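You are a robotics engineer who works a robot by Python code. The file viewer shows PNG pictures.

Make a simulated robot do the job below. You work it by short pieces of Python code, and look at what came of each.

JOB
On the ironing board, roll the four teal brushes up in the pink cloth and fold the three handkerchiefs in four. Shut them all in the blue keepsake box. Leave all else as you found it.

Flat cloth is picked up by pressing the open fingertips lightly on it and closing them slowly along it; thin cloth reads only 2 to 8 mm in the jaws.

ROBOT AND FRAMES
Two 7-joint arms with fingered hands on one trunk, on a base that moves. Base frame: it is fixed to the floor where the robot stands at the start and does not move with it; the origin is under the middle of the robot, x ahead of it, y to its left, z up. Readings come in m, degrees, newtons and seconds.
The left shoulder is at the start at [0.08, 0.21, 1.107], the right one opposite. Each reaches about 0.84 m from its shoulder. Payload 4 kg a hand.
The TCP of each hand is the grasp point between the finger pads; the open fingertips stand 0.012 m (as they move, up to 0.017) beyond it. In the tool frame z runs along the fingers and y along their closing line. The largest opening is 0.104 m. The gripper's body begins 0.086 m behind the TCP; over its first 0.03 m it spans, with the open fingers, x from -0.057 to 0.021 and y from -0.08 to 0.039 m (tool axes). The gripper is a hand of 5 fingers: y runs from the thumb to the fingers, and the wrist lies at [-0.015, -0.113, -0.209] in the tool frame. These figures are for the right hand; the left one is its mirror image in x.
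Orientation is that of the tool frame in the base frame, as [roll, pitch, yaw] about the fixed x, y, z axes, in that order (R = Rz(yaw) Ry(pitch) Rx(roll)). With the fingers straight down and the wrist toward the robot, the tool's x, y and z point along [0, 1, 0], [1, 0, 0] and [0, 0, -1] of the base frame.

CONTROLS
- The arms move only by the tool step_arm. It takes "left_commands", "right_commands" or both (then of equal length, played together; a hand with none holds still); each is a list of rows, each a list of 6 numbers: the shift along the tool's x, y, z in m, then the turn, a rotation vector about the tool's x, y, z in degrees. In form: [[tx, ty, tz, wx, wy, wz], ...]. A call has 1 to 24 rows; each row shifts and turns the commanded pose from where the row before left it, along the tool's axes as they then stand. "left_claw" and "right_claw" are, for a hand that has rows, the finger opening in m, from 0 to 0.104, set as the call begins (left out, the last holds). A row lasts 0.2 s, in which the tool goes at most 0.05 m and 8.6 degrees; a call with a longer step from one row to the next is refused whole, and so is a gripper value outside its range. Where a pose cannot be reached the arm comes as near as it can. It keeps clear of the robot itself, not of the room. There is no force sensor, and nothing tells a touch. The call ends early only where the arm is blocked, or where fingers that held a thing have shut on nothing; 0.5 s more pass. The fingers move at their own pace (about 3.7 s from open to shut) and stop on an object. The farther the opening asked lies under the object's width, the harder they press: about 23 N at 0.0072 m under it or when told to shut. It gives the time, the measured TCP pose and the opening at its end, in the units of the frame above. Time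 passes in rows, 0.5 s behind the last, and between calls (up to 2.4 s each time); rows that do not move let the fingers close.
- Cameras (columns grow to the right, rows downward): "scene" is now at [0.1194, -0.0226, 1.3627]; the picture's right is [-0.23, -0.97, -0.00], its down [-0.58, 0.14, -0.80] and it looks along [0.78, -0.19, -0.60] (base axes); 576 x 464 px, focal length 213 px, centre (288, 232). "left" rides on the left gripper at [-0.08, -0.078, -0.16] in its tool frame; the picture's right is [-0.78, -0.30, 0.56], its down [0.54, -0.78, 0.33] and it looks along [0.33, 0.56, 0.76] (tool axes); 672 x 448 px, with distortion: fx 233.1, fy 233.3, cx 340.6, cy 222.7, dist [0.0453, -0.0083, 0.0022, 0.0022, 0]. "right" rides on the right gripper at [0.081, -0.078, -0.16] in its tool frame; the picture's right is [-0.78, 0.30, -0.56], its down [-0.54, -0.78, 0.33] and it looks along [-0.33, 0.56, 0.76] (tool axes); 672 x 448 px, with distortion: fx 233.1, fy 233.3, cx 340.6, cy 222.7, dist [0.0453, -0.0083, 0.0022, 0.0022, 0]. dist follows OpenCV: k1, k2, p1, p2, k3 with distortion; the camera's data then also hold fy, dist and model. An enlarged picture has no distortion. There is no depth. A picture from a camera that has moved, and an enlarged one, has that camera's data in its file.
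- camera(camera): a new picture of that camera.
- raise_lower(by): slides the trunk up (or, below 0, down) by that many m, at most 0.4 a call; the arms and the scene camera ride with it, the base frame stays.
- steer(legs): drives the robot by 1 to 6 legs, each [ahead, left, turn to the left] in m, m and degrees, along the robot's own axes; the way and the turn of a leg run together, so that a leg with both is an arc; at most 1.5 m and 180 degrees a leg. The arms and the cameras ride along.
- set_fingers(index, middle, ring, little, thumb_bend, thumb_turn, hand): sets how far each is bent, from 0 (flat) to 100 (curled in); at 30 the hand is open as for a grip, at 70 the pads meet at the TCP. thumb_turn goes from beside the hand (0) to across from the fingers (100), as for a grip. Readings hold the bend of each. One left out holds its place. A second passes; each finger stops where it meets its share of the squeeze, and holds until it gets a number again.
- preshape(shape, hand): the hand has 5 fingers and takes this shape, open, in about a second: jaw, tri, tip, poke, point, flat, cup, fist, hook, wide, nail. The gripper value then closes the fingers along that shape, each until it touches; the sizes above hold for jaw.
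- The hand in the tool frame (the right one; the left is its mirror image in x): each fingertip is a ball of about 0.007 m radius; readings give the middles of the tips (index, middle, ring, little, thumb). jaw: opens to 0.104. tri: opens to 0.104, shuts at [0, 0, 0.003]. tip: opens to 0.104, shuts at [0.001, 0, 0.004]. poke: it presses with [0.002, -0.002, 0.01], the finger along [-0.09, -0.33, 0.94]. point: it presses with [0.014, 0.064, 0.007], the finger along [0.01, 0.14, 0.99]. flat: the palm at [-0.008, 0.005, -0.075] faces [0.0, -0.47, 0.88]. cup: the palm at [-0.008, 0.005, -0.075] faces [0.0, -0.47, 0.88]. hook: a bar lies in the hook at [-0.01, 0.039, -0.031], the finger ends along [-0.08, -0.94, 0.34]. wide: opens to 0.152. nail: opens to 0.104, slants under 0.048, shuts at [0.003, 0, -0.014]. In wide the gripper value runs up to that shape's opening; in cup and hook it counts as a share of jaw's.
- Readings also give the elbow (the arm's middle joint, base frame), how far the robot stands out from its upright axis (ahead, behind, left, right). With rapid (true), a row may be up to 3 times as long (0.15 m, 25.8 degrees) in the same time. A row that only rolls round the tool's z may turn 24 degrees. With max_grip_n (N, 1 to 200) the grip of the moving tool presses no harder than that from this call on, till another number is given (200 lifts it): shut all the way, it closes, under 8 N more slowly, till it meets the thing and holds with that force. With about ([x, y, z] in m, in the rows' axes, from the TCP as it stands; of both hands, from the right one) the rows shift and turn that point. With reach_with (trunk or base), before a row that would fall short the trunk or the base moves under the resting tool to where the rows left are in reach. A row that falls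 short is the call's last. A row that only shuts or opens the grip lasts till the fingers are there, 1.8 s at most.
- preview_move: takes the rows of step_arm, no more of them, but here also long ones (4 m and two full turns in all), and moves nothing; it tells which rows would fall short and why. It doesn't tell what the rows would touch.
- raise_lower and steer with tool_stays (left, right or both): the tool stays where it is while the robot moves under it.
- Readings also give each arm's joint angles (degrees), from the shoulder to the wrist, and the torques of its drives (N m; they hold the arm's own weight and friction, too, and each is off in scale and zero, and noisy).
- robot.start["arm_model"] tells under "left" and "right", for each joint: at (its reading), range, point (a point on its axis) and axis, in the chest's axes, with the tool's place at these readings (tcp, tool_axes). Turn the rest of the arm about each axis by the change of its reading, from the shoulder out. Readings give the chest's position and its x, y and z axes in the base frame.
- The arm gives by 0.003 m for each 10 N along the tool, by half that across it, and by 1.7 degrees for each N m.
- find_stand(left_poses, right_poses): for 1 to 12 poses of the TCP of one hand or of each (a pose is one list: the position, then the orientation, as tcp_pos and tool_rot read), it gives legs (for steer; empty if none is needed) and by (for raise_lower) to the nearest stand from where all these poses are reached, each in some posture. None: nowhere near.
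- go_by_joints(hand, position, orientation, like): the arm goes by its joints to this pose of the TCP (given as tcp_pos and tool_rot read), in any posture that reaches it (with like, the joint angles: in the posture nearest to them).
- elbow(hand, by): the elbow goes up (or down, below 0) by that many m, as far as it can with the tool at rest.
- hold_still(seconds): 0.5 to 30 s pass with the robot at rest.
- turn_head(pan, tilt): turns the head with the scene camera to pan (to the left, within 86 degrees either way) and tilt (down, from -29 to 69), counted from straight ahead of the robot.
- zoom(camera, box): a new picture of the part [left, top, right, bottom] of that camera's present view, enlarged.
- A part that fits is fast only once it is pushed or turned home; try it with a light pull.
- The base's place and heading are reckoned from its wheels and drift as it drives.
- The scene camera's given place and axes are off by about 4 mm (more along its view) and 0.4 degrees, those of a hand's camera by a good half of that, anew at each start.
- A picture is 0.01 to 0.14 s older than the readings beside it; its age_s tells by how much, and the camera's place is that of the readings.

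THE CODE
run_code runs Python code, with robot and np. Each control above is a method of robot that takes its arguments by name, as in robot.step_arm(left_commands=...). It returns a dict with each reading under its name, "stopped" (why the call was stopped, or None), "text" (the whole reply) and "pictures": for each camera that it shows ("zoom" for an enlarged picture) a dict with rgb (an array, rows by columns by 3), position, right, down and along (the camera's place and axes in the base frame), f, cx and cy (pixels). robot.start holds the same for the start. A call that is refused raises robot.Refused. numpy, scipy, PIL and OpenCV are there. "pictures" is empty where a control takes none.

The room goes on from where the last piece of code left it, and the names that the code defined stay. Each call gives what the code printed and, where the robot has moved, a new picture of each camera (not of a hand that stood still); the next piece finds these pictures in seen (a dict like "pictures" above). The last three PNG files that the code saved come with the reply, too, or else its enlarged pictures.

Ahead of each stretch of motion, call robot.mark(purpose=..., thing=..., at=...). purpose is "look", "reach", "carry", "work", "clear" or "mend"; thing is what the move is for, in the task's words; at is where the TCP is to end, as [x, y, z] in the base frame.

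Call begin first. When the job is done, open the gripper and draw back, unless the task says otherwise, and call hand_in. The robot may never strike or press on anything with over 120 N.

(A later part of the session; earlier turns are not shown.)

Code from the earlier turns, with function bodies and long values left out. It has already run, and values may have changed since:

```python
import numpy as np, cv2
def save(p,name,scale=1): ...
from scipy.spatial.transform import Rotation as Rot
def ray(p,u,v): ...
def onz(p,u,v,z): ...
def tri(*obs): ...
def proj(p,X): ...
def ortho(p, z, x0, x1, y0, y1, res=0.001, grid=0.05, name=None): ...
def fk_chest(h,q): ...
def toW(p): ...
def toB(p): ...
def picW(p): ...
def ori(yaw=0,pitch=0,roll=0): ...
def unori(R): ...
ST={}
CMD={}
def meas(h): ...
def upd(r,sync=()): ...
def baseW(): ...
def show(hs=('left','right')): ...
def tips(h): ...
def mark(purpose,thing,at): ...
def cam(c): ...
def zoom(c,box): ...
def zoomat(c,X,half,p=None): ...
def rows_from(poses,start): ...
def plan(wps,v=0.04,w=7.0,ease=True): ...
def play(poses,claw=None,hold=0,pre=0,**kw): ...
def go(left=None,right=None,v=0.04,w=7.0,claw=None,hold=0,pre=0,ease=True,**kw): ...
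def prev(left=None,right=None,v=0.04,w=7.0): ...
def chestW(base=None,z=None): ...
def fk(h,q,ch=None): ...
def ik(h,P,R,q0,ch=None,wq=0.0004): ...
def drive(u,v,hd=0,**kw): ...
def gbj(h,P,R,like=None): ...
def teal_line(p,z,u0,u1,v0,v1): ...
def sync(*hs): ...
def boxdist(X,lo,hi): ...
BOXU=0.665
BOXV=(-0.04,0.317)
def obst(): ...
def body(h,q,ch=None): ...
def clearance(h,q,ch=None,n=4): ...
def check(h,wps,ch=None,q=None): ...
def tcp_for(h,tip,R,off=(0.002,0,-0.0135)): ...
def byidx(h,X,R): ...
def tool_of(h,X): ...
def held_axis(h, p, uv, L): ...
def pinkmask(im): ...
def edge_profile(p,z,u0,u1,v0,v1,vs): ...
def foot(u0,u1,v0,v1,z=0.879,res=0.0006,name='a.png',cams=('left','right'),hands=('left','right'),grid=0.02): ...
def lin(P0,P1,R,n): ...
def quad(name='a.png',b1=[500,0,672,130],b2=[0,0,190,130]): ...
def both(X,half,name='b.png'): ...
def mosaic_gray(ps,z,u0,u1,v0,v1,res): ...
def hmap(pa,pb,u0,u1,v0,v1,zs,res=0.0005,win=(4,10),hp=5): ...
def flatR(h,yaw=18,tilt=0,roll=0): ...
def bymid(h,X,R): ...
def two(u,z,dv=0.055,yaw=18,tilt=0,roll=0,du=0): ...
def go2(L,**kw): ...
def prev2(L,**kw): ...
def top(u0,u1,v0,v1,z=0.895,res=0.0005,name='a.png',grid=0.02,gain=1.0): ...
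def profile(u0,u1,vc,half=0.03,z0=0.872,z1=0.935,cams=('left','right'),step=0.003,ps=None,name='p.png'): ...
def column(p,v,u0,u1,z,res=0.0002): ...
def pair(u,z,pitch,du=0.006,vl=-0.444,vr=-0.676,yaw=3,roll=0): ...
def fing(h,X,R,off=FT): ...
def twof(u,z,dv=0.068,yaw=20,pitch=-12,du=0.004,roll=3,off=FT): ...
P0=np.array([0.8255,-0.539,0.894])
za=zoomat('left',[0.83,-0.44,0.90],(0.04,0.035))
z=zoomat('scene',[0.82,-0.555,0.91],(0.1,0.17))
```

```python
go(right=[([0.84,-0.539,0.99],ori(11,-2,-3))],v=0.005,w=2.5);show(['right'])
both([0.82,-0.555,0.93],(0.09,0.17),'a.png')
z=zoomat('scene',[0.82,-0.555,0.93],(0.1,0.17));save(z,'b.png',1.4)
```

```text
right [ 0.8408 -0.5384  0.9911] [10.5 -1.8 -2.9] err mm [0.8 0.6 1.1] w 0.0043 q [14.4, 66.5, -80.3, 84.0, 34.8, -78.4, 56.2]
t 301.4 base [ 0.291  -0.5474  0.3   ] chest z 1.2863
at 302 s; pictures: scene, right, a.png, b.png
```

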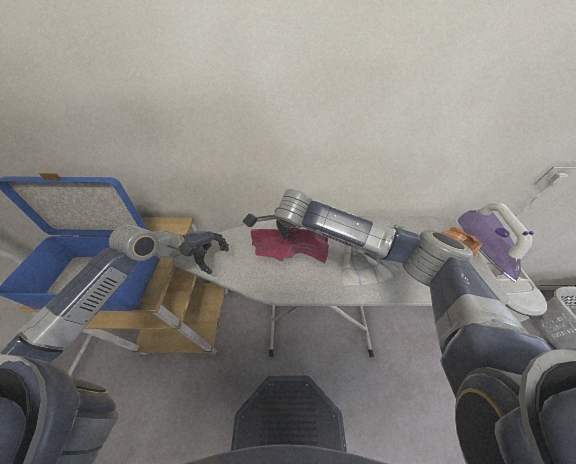

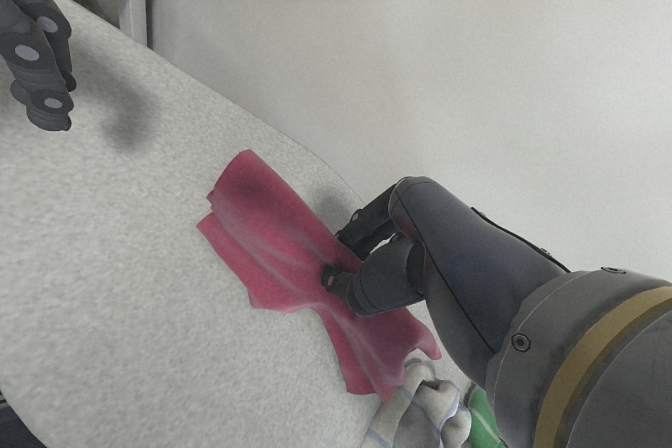

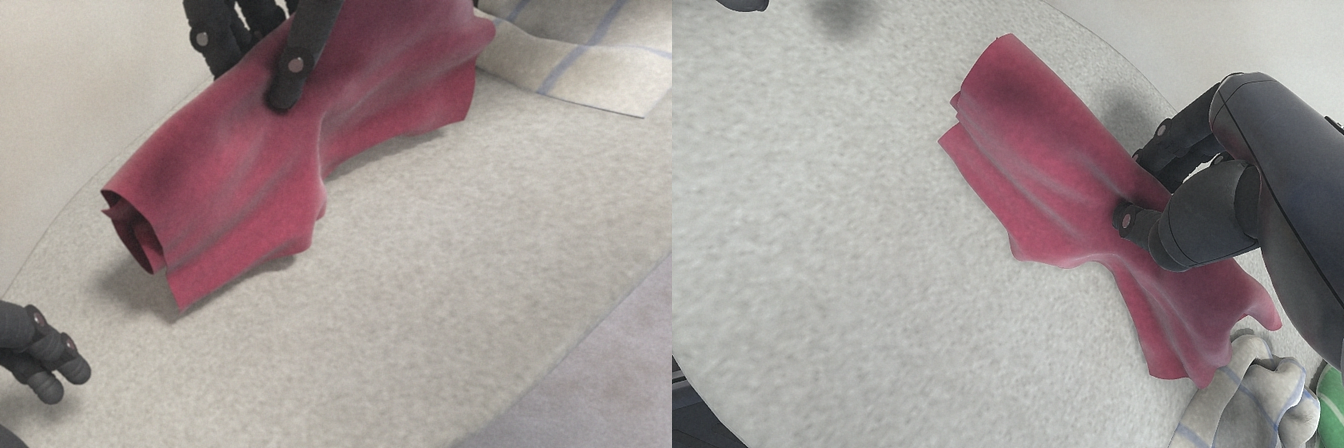

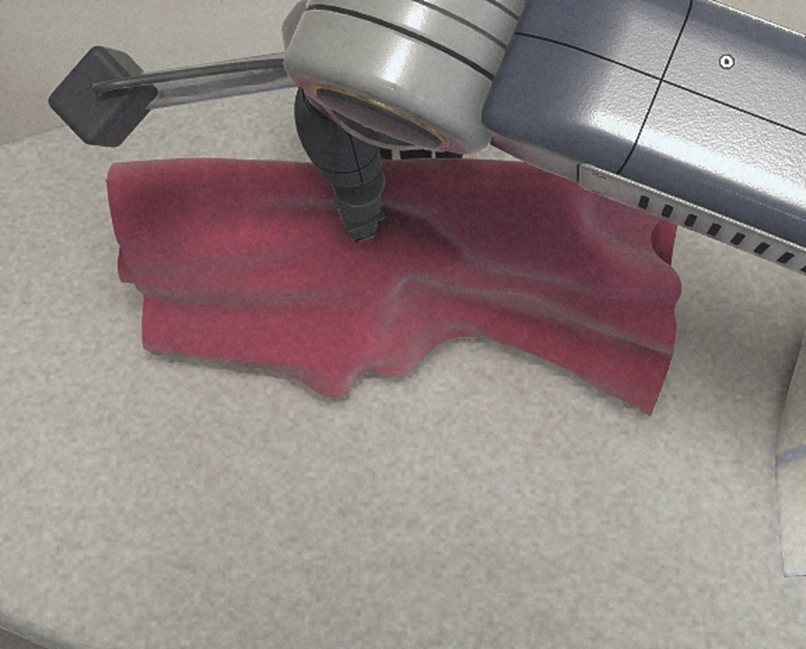

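```python
mark('work','pink roll',[0.76,-0.539,0.90])
go(right=[[0.825,-0.539,0.98],[0.785,-0.539,0.968],[0.745,-0.539,0.955]],v=0.008);show(['right'])
both([0.77,-0.555,0.91],(0.09,0.17),'a.png')
z=zoomat('scene',[0.77,-0.555,0.91],(0.1,0.17));save(z,'b.png',1.4)
```

```text
right [ 0.7456 -0.5378  0.9557] [10.5 -1.8 -2.9] err mm [0.6 1.2 0.7] w 0.0043 q [19.2, 58.2, -89.8, 100.9, 24.7, -85.4, 68.2]
t 305.7 base [ 0.291  -0.5474  0.3   ] chest z 1.2869
at 306 s; pictures: scene, right, a.png, b.png
```

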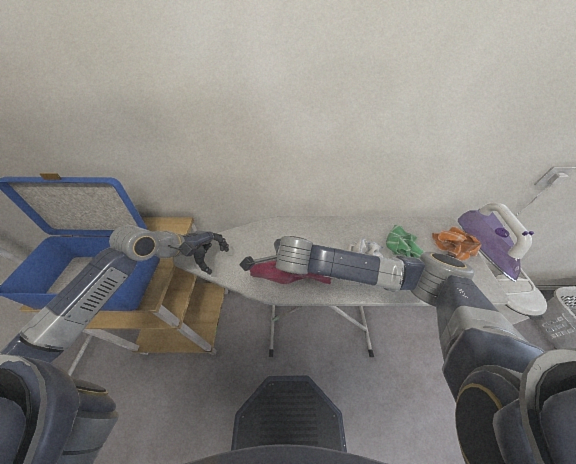

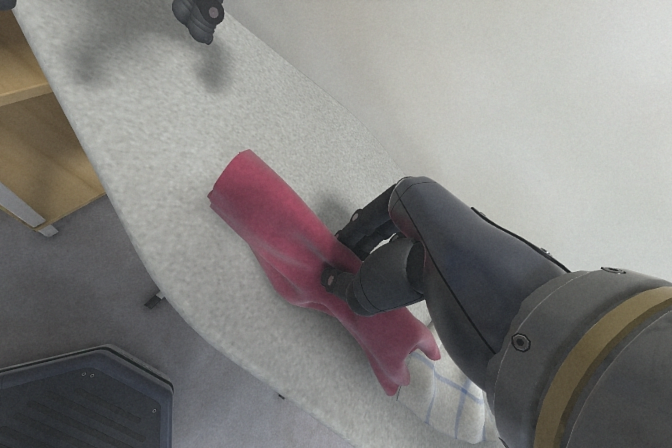

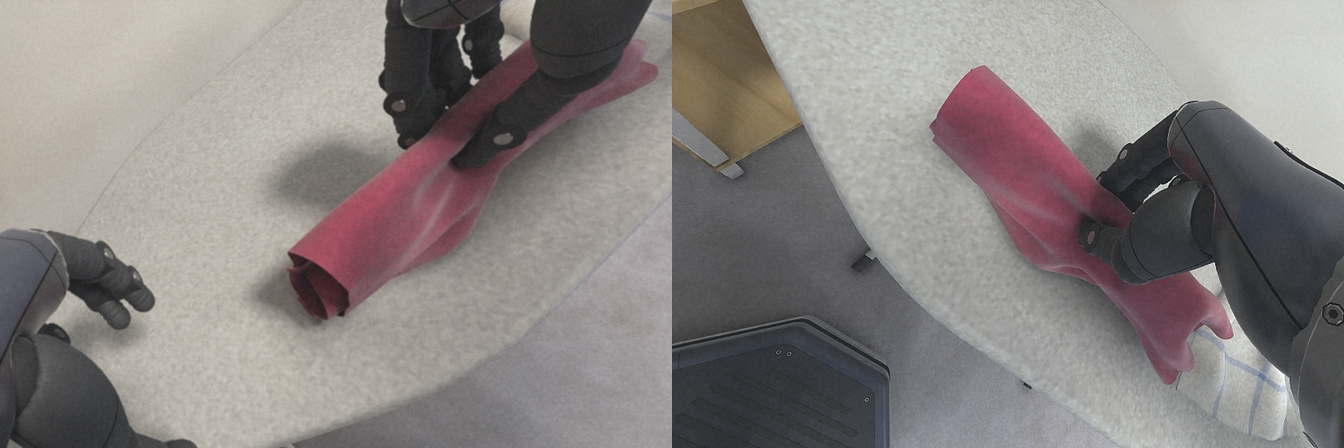

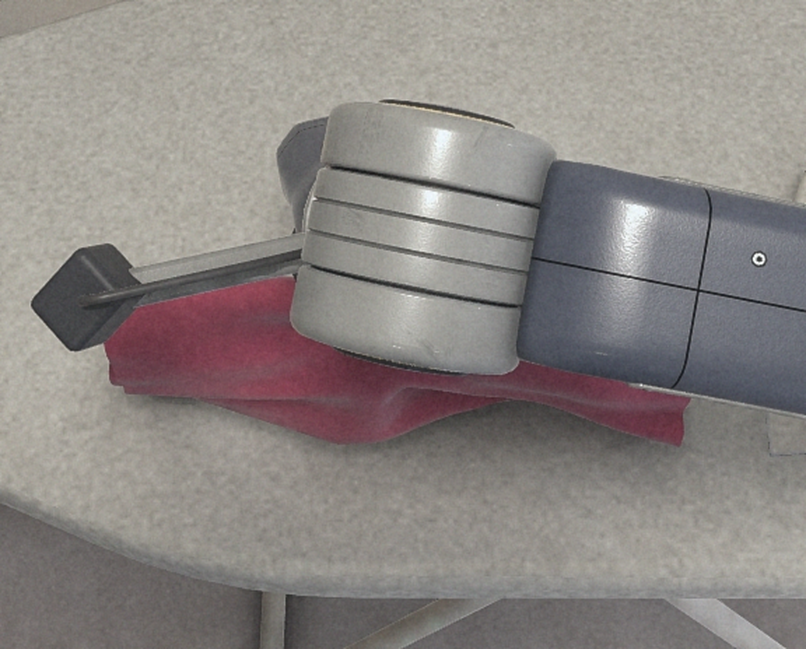

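```python
go(right=[([0.738,-0.539,0.936],ori(11,-2,-2)),([0.756,-0.539,0.92],ori(11,-12,0)),([0.785,-0.539,0.909],ori(11,-22,0))],v=0.006,w=3);show(['right'])
both([0.77,-0.555,0.90],(0.09,0.17),'a.png')
mark('clear','pink roll',[0.76,-0.69,0.965])
go(right=[CMD['right'][0]+[0,0,0.003]],claw={'right':0.045},max_grip_n=200,hold=5)
go([([0.76,-0.34,0.97],ori(-18,0,-13)),([0.76,-0.38,0.97],ori(-12,0,-7)),([0.76,-0.42,0.965],ori(-8,0,-3))],[([0.79,-0.54,0.945],ori(10,-15,0)),([0.775,-0.62,0.965],ori(9,-5,2)),([0.76,-0.69,0.965],ori(8,0,3))],v=[0.012,0.025,0.025]);show()
both([0.77,-0.555,0.89],(0.08,0.15),'b.png')
top(0.68,0.90,-0.72,-0.39,res=0.0004,z=0.89,name='c.png');
```

```text
right [ 0.7861 -0.5372  0.9125] [ 11.  -22.    0.6] err mm [1.1 1.8 3.5] w 0.0034 q [11.4, 60.9, -79.9, 73.1, 48.3, -79.9, 49.3]
t 309.2 base [ 0.291  -0.5474  0.3   ] chest z 1.2869
left [ 0.7604 -0.4201  0.9654] [-8.   0.3 -3.1] err mm [ 0.4 -0.1  0.4] w 0.0685 q [54.4, 50.7, -91.4, 111.7, 27.6, -74.1, 47.3]
right [ 0.7594 -0.69    0.9657] [ 8.  -0.1  3.4] err mm [-0.6  0.   0.7] w 0.0459 q [58.3, 56.6, -95.4, 112.3, 32.1, -69.8, 49.3]
t 314.0 base [ 0.291  -0.5474  0.3   ] chest z 1.2867
at 314 s; pictures: scene, right, left, a.png, b.png, c.png
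```

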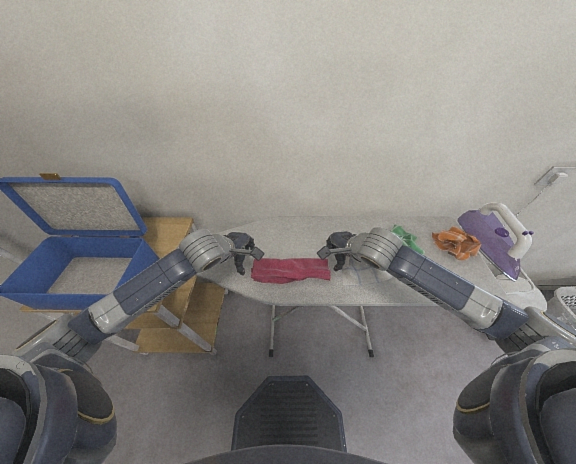

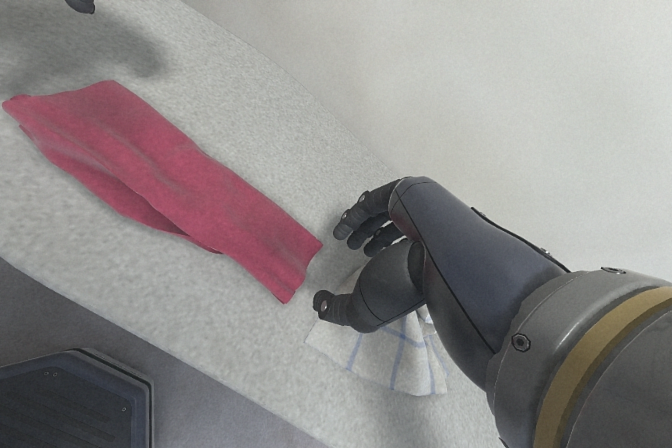

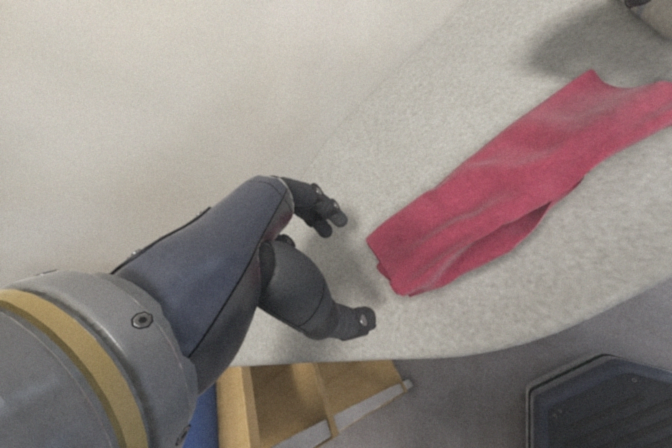

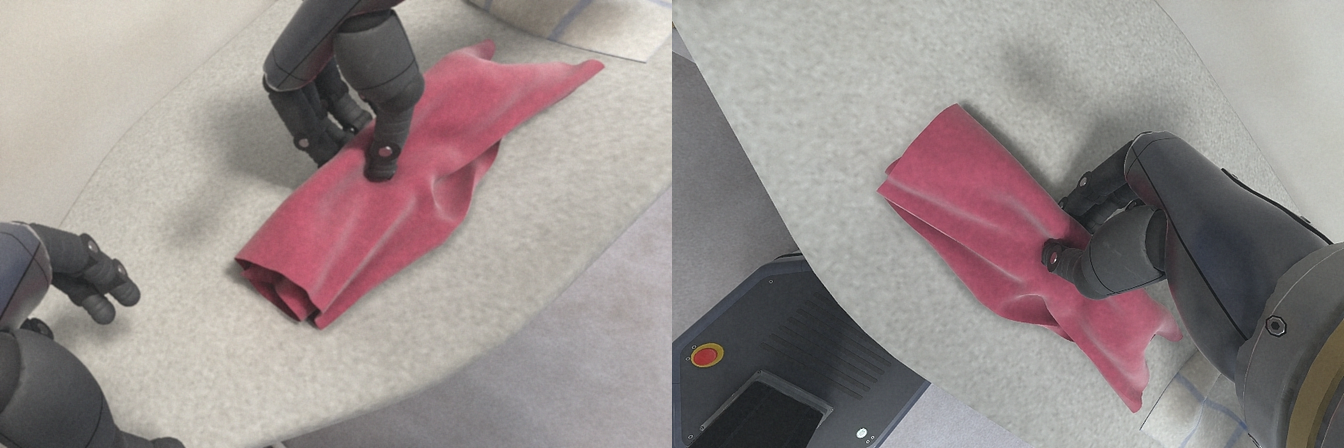

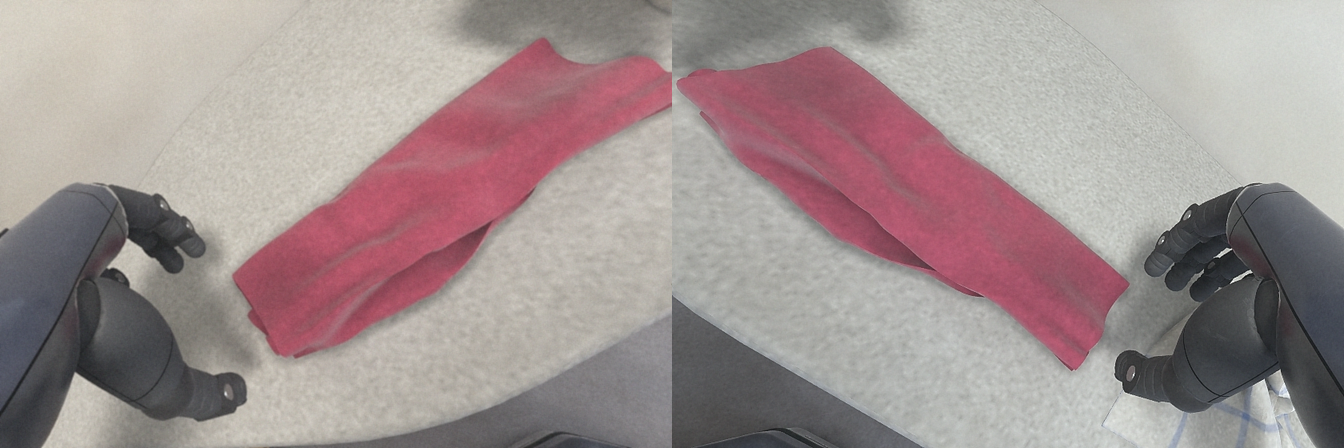

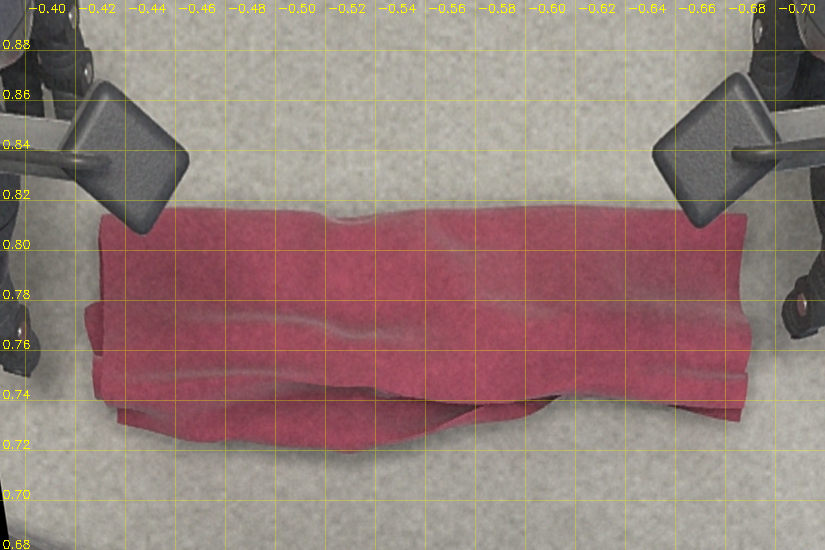

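```python
import inspect
show()
p=cam('scene'); save(p,'scene.png',2)
```

```text
left [ 0.7604 -0.4201  0.9654] [-8.   0.3 -3.1] err mm [ 0.4 -0.1  0.4] w 0.0685 q [54.4, 50.7, -91.4, 111.7, 27.6, -74.1, 47.3]
right [ 0.7594 -0.69    0.9657] [ 8.  -0.1  3.4] err mm [-0.6  0.   0.7] w 0.0459 q [58.3, 56.6, -95.4, 112.3, 32.1, -69.8, 49.3]
t 314.0 base [ 0.291  -0.5474  0.3   ] chest z 1.2867
at 314 s; pictures: scene.png
```

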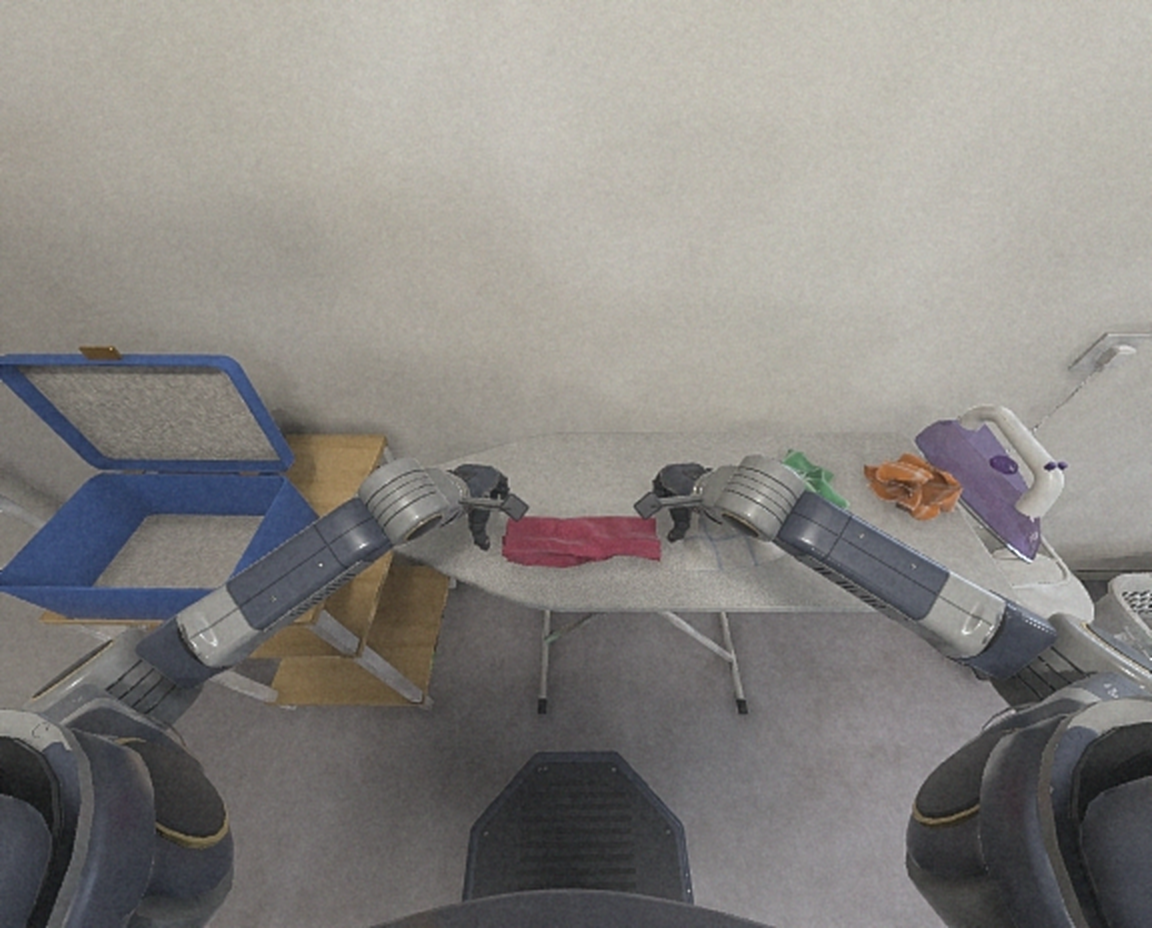

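```python
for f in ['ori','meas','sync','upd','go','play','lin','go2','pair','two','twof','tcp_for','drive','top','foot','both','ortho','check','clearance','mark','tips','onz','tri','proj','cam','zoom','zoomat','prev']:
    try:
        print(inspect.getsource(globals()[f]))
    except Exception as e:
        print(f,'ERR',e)
top(0.64,0.95,-0.80,-0.35,z=0.89,name='a.png')
both(np.array([0.775,-0.555,0.89]),0.17,'b.png')
```

```text
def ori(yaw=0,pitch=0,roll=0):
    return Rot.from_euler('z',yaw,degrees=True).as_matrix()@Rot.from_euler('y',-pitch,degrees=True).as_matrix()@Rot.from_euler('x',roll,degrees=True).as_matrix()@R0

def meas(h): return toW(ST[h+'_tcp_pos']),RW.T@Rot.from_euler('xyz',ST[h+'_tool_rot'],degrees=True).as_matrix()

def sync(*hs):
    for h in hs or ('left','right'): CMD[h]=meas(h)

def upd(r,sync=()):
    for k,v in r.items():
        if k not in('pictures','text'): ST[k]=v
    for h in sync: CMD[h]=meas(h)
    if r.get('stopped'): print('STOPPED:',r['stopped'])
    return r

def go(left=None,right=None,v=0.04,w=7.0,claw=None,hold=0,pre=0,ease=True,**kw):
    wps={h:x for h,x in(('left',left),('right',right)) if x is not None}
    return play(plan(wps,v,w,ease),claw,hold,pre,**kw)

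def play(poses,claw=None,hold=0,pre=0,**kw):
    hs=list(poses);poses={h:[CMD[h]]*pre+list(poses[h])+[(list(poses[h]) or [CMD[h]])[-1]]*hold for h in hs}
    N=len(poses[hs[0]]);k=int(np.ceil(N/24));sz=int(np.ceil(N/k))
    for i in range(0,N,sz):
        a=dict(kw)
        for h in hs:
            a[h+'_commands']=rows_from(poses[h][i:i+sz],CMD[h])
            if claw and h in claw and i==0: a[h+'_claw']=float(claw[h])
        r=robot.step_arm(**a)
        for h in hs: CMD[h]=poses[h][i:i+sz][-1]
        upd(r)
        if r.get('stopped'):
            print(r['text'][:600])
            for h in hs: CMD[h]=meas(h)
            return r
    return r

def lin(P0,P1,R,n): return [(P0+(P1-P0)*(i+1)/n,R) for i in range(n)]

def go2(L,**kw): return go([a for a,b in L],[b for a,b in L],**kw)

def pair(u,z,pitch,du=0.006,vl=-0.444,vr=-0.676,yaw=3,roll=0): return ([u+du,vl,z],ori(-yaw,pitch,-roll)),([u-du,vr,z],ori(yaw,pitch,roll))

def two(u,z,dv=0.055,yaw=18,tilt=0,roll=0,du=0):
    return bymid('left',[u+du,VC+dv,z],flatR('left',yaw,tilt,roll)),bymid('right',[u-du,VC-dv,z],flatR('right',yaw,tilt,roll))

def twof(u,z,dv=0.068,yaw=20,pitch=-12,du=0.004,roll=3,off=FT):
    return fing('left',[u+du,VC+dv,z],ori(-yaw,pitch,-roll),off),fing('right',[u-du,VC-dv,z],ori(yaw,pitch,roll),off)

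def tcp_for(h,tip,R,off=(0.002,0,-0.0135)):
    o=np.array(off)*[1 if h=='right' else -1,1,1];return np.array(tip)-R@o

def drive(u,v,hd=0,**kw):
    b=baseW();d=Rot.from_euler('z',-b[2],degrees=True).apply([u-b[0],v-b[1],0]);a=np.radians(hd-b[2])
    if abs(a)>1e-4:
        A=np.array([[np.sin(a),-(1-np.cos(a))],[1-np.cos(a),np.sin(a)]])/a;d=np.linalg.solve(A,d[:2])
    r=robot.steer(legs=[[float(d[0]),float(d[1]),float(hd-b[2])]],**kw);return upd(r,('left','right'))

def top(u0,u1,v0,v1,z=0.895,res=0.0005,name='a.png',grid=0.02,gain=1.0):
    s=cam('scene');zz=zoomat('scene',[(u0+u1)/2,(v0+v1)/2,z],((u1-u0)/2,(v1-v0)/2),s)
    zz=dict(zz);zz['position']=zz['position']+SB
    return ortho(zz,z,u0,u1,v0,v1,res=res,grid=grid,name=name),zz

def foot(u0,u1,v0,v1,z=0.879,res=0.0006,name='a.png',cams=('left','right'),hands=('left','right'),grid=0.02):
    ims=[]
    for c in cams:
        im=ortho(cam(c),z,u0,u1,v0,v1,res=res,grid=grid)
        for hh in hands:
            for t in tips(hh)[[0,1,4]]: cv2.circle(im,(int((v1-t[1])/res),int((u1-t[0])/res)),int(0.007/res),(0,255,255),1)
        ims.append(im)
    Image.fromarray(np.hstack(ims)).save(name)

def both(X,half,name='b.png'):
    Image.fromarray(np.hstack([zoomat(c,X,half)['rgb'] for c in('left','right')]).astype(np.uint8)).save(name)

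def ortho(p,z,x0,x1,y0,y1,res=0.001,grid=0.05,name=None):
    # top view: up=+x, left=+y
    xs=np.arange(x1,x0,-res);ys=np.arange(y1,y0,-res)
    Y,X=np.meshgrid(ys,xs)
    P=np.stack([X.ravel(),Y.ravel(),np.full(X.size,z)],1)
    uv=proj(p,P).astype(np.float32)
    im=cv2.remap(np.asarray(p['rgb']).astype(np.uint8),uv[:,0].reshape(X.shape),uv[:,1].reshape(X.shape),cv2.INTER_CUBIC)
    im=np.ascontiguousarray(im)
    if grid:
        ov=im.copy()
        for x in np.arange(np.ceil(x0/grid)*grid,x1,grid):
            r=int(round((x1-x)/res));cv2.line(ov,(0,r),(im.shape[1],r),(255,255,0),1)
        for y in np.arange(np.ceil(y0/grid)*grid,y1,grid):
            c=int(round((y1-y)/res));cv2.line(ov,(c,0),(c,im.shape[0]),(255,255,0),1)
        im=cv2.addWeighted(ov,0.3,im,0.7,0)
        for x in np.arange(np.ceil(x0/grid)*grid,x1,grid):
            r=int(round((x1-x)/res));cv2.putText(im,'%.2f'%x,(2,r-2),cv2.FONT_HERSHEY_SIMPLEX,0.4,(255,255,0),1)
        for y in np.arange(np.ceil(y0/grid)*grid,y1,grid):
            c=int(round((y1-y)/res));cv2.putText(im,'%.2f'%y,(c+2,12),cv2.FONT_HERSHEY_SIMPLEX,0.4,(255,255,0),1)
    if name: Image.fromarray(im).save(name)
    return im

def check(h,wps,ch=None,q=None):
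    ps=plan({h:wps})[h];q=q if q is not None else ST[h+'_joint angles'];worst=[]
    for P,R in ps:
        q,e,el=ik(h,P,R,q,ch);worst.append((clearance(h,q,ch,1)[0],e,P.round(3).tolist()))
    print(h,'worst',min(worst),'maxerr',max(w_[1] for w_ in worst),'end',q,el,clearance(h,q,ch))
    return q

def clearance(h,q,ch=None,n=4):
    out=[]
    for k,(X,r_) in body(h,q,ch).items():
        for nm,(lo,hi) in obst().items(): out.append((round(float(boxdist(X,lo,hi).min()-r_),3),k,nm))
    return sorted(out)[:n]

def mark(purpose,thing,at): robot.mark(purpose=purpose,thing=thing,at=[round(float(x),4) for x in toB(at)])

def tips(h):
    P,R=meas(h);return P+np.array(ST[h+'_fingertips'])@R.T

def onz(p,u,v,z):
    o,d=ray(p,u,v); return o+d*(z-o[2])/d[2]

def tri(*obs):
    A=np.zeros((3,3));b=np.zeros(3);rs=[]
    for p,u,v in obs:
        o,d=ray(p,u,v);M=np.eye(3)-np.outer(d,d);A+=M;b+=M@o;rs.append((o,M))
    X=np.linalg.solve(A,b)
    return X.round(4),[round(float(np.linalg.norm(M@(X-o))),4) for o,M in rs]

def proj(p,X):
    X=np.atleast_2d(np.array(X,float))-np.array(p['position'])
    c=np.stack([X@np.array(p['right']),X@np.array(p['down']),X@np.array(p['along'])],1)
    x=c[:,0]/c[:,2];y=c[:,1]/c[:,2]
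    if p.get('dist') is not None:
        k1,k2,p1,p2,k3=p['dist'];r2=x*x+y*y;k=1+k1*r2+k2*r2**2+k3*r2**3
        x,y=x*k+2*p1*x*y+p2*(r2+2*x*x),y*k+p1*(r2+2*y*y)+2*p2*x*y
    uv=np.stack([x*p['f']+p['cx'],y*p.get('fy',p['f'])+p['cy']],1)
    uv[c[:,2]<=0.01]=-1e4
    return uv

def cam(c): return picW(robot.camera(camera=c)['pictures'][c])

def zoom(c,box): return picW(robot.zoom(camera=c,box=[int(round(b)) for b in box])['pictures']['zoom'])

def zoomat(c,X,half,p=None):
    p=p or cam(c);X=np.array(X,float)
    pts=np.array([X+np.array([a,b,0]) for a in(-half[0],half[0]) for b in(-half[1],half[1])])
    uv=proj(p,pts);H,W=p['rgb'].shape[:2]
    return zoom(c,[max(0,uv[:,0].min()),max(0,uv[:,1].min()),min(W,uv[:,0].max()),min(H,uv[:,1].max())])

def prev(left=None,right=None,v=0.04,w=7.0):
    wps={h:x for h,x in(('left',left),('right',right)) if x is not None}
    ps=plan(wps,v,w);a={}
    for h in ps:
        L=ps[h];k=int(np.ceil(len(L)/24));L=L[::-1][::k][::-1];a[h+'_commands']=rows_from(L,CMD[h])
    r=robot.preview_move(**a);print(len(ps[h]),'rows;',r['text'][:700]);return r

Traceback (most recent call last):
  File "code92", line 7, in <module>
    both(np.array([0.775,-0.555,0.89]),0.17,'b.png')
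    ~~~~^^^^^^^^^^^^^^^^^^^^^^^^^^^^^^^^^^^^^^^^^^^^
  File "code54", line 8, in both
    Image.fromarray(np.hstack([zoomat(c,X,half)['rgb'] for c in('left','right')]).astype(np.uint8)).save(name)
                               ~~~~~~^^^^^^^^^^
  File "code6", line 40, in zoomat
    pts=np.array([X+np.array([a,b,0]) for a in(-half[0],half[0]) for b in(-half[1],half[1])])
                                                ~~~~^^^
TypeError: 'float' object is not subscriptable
at 314 s; pictures: a.png
```

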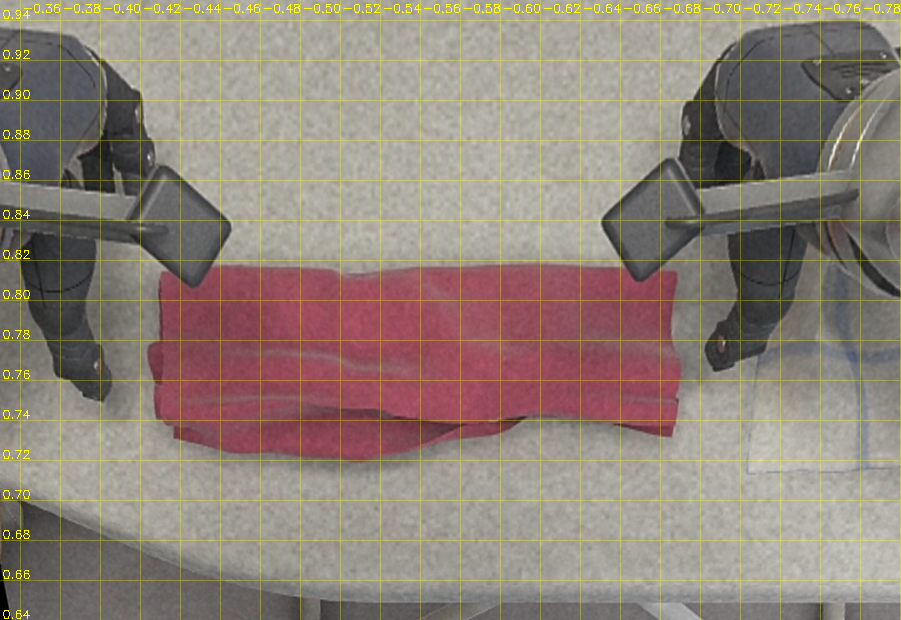

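```python
both(np.array([0.775,-0.555,0.89]),(0.07,0.15),'b.png')
save(zoomat('left',[0.775,-0.43,0.89],(0.07,0.04)),'c.png')
save(zoomat('right',[0.775,-0.68,0.89],(0.07,0.04)),'d.png')
print(ST.keys())
```

```text
dict_keys(['stopped', 't', 'left_tcp_pos', 'left_tool_rot', 'left_width', 'left_shape', 'left_bend', 'left_fingertips', 'left_joint angles', 'left_joint torques', 'left_elbow', 'right_tcp_pos', 'right_tool_rot', 'right_width', 'right_shape', 'right_bend', 'right_fingertips', 'right_joint angles', 'right_joint torques', 'right_elbow', 'trunk travel left (down, up)', 'robot x, y, heading', 'stands out', 'chest position', 'chest axes', 'head pan, tilt', "left joints allow a turn about the tool's z of", "right joints allow a turn about the tool's z of"])
at 314 s; pictures: b.png, c.png, d.png
```

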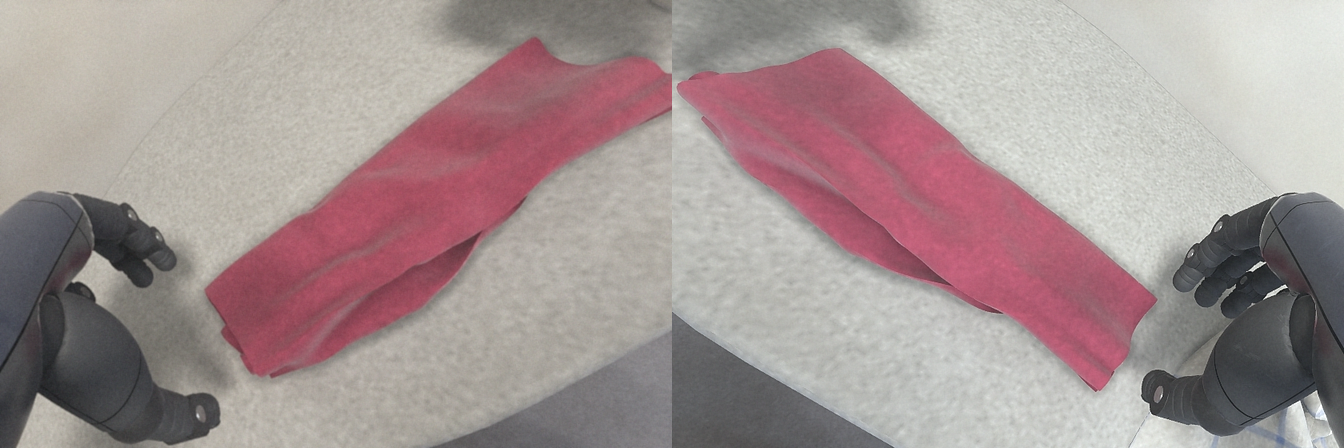

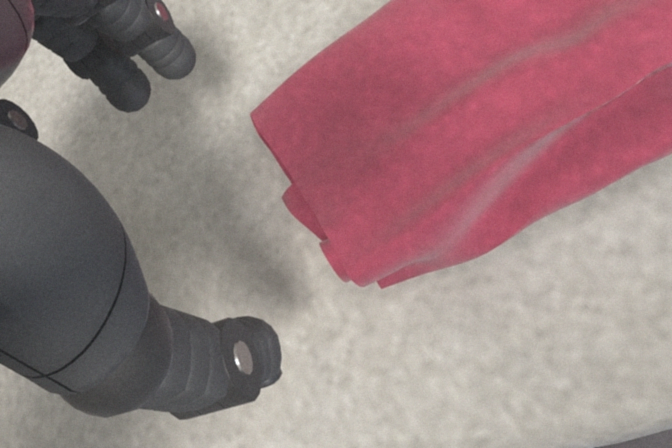

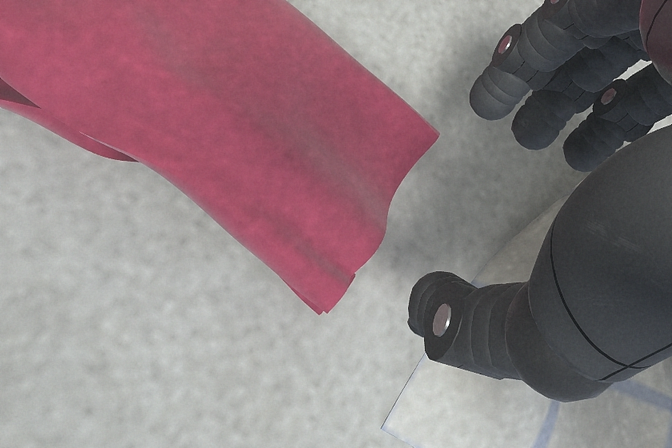

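```python
c0,Rc0=chestW();b0=baseW();print(c0,Rc0.round(3),b0)
def chest_at(u,v,hd=0,z=None):
    c,Rc=chestW();b=baseW();Rz=Rot.from_euler('z',hd-b[2],degrees=True).as_matrix()
    d=Rz@(c-np.array([b[0],b[1],0]));p=d+[u,v,0]
    if z is not None:p[2]=z
    return p,Rz@Rc
def path_ik(h,wps,ch,q=None,start=None,verbose=True):
    q=ST[h+'_joint angles'] if q is None else q
    old=CMD[h];CMD[h]=start or wps[0]
    try:
        out=[]
        for wp in wps:
            ps=plan({h:[wp]})[h]
            for P,R in ps: q,e,el=ik(h,P,R,q,ch)
            CMD[h]=wp
            if verbose: print(h,np.round(wp[0],3),'e',e,'q',q.round(0),'el',el,clearance(h,q,ch,2))
    finally: CMD[h]=old
    return q
qg=path_ik('left',[(np.array([0.77,-0.555,0.89]),ori(0,0,0)),(np.array([0.77,-0.555,1.07]),ori(0,0,0))],None,start=CMD['left'])
for vb in(0.05,-0.05,-0.15):
    print('base v',vb);ch=chest_at(0.29,vb)
    path_ik('left',[(np.array([0.79,0.138,0.93]),ori(0,-5,0)),(np.array([0.725,0.138,0.835]),ori(0,-20,0))],ch,qg,start=(np.array([0.77,vb-0.008,1.07]),ori(0,0,0)))
```

```text
[ 0.2925 -0.5463  1.2867] [[ 1.    -0.001  0.002]
 [ 0.001  1.    -0.   ]
 [-0.002  0.     1.   ]] [ 0.291  -0.5474  0.3   ]
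left [ 0.77  -0.555  0.89 ] e 0.0 q [ 17.  45. -86.  89.  10. -80.  72.] el [ 0.565 -0.255  1.073] [(0.037, 'hand', 'board'), (0.093, 'j7', 'board')]
left [ 0.77  -0.555  1.07 ] e 0.0 q [  10.   63.  -67.  100.   28. -104.   67.] el [ 0.627 -0.272  1.145] [(0.215, 'upper', 'board'), (0.217, 'hand', 'board')]
base v 0.05
left [0.79  0.138 0.93 ] e 0.0 q [ 34.  48. -82.  96.  22. -82.  55.] el [0.54  0.402 1.082] [(0.023, 'hand', 'box'), (0.025, 'hand', 'lid0')]
left [0.725 0.138 0.835] e 0.0 q [ 37.  39. -88.  88.  26. -79.  52.] el [0.509 0.393 1.054] [(-0.016, 'hand', 'box'), (-0.009, 'j7', 'box')]
base v -0.05
left [0.79  0.138 0.93 ] e 0.0 q [ 55.  47. -85. 100.  27. -76.  40.] el [0.479 0.351 1.08 ] [(0.024, 'hand', 'box'), (0.025, 'hand', 'lid0')]
left [0.725 0.138 0.835] e 0.0 q [ 59.  40. -94.  92.  30. -76.  37.] el [0.454 0.338 1.058] [(-0.016, 'hand', 'box'), (-0.009, 'j7', 'box')]
base v -0.15
left [0.79  0.138 0.93 ] e 0.0 q [ 70.  48. -84.  98.  36. -70.  23.] el [0.429 0.276 1.084] [(0.023, 'hand', 'box'), (0.025, 'hand', 'lid0')]
left [0.725 0.138 0.835] e 0.0 q [ 73.  42. -93.  90.  37. -72.  20.] el [0.41  0.262 1.066] [(-0.016, 'hand', 'box'), (-0.009, 'j7', 'box')]
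at 314 s; pictures: none, as the robot has not moved
```

```python
def obst():
    U=BOXU;a,b=BOXV
    o={'bfront':([U,a,0.8],[U+0.007,b,0.932]),'bback':([U+0.205,a,0.8],[U+0.212,b,0.932]),'bright':([U,a,0.8],[U+0.212,a+0.007,0.932]),'bleft':([U,b-0.007,0.8],[U+0.212,b,0.932]),
       'wall':([1.11,-3,0],[1.3,3,2.5]),'cart':([0.66,-0.1,0.7],[1.1,0.367,0.803]),
       'board':([0.645,-1.5,0.85],[1.04,-0.3,0.877]),'nose':([0.78,-0.3,0.85],[1.0,-0.11,0.877]),'rack':([0.45,0.63,0],[0.95,0.7,1.6]),'clothes':([-0.5,0.44,0.5],[0.33,0.9,1.5]),
       'iron':([0.72,-1.55,0.87],[1.03,-1.36,1.05])}
    for k in range(4):
        o['lid%d'%k]=([U+0.205+0.01*k,a,0.932+0.055*k],[U+0.245+0.01*k,b,0.932+0.055*(k+1)])
    return o
path_ik('left',[(np.array([0.79,0.138,0.93]),ori(0,-5,0)),(np.array([0.725,0.138,0.835]),ori(0,-20,0))],chest_at(0.29,-0.1),qg,start=(np.array([0.77,-0.108,1.07]),ori(0,0,0)))
mark('reach','pink cloth roll',[0.769,-0.555,0.8905])
upd(robot.preshape(shape='jaw',hand='left'))
go(left=[([0.766,-0.50,0.955],ori(-3,0,0)),([0.769,-0.555,0.925],ori(0,0,0))],right=[([0.75,-0.76,0.975],ori(15,0,2)),([0.74,-0.80,0.98],ori(20,0,0))],v=0.03,claw={'left':0.104})
show();print(tips('left').round(3))
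foot(0.68,0.86,-0.72,-0.40,name='a.png',hands=('left',))
```

```text
left [0.79  0.138 0.93 ] e 0.0 q [ 63.  47. -85. 100.  31. -73.  32.] el [0.451 0.316 1.081] [(0.025, 'hand', 'lid0'), (0.038, 'hand', 'lid1')]
left [0.725 0.138 0.835] e 0.0 q [ 67.  41. -94.  92.  33. -74.  28.] el [0.429 0.302 1.061] [(0.013, 'hand', 'bfront'), (0.02, 'j7', 'bfront')]
left [ 0.7694 -0.555   0.925 ] [0.2 0.1 0.3] err mm [0.4 0.  0. ] w 0.0945 q [16.5, 48.5, -84.3, 93.6, 13.1, -85.2, 71.9]
right [ 0.7399 -0.7998  0.9798] [19.6 -0.1  0.4] err mm [-0.1  0.2 -0.2] w 0.0459 q [80.4, 67.6, -98.5, 112.7, 56.1, -55.4, 17.2]
t 317.5 base [ 0.291  -0.5474  0.3   ] chest z 1.2873
[[ 0.828 -0.561  0.922]
 [ 0.828 -0.543  0.921]
 [ 0.828 -0.527  0.926]
 [ 0.827 -0.512  0.945]
 [ 0.71  -0.555  0.924]]
at 318 s; pictures: scene, right, left, a.png
```

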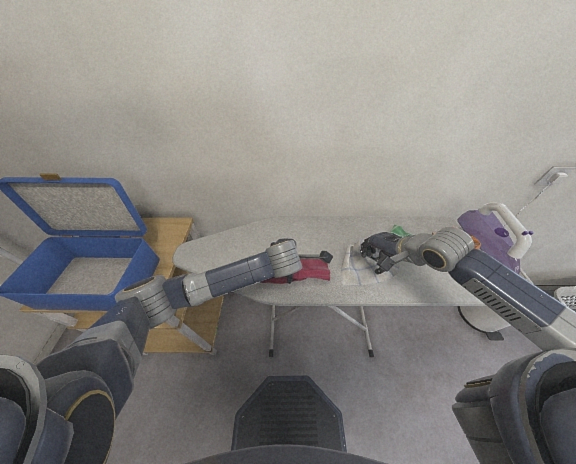

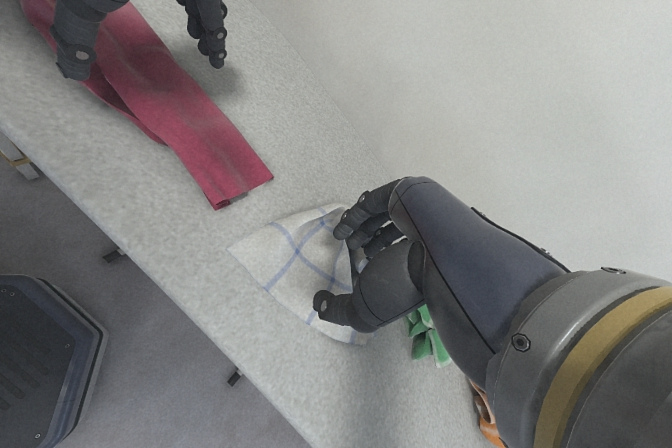

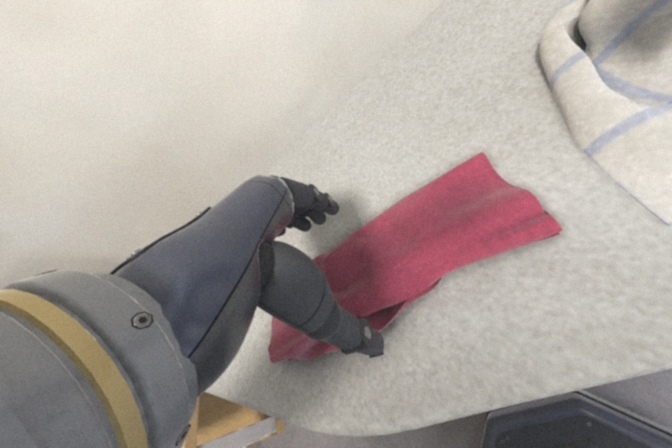

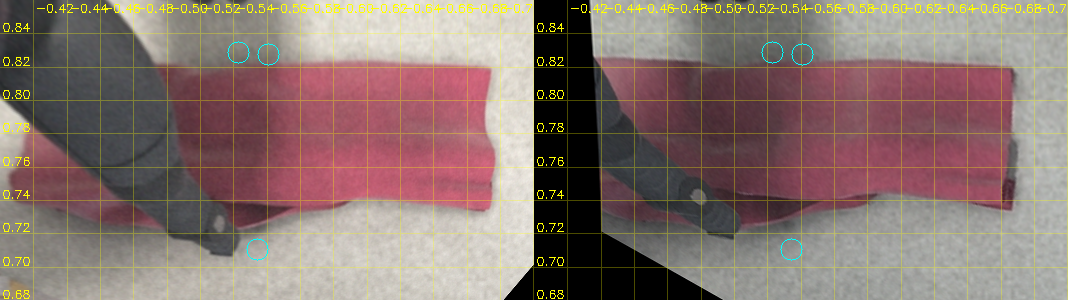

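```python
go(left=[([0.771,-0.555,0.8905],ori(0,0,0))],v=0.015,claw={'left':0.104})
show(['left'])
play({'left':[CMD['left']]*22},claw={'left':0.0},max_grip_n=6)
show(['left']);print(tips('left').round(3))
save(zoomat('right',[0.775,-0.555,0.90],(0.08,0.14)),'a.png')
save(zoomat('left',[0.775,-0.58,0.90],(0.07,0.11)),'b.png')
```

```text
left [ 0.7719 -0.5551  0.8908] [0.2 0.1 0.3] err mm [ 0.9 -0.1  0.3] w 0.0945 q [17.1, 45.3, -86.4, 89.5, 9.8, -80.1, 72.6]
t 320.8 base [ 0.291  -0.5474  0.3   ] chest z 1.2873
left [ 0.7719 -0.5551  0.8919] [0.2 0.1 0.3] err mm [ 0.9 -0.1  1.4] w 0.0043 q [17.0, 45.4, -86.3, 89.6, 9.9, -80.2, 72.5]
t 329.4 base [ 0.291  -0.5474  0.3   ] chest z 1.2873
[[ 0.775 -0.561  0.888]
 [ 0.773 -0.545  0.887]
 [ 0.772 -0.528  0.891]
 [ 0.774 -0.512  0.904]
 [ 0.745 -0.556  0.889]]
at 329 s; pictures: scene, left, a.png, b.png
```

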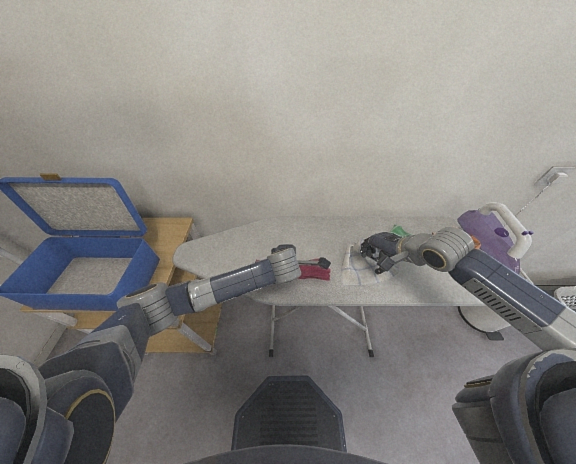

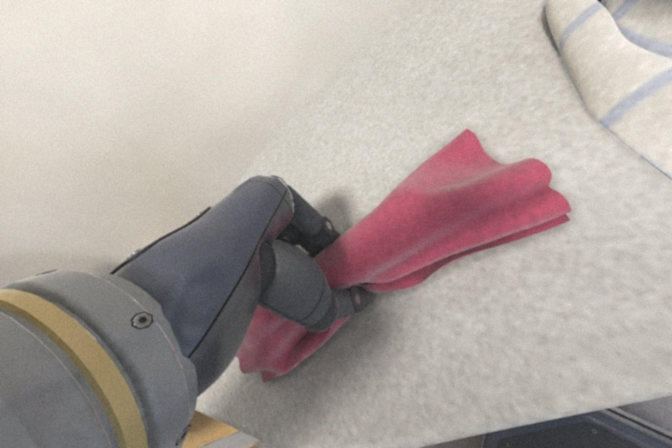

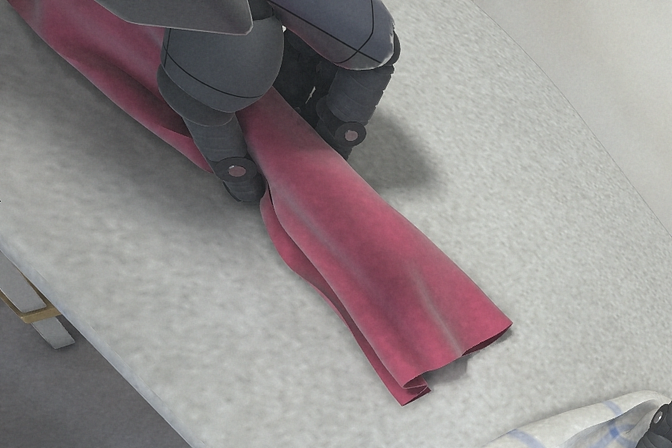

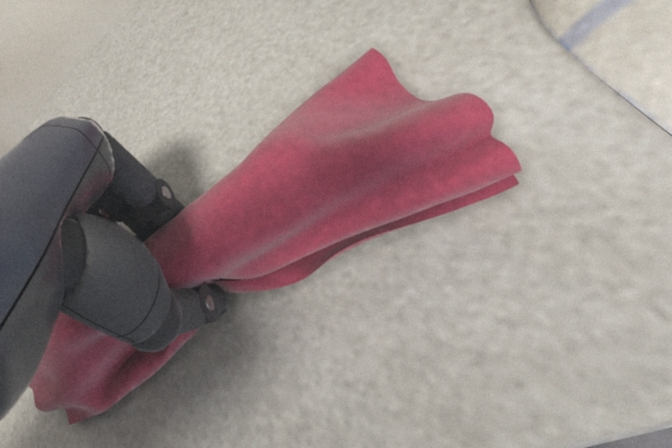

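```python
mark('carry','pink cloth roll',[0.725,0.138,0.835])
go(left=[([0.771,-0.555,0.96],ori(0,0,0))],v=0.012)
show(['left']);print(tips('left').round(3))
save(zoomat('right',[0.775,-0.555,0.94],(0.10,0.15)),'a.png')
save(zoomat('left',[0.775,-0.58,0.94],(0.07,0.11)),'b.png')
save(zoomat('scene',[0.775,-0.555,0.94],(0.12,0.17)),'c.png')
```

```text
left [ 0.7716 -0.5553  0.9606] [0.2 0.2 0.3] err mm [ 0.6 -0.3  0.6] w 0.0043 q [15.1, 52.2, -80.8, 96.4, 16.9, -90.0, 70.8]
t 331.3 base [ 0.291  -0.5474  0.3   ] chest z 1.2868
[[ 0.774 -0.561  0.957]
 [ 0.773 -0.545  0.956]
 [ 0.771 -0.528  0.96 ]
 [ 0.774 -0.512  0.973]
 [ 0.744 -0.556  0.957]]
at 332 s; pictures: scene, left, a.png, b.png, c.png
```

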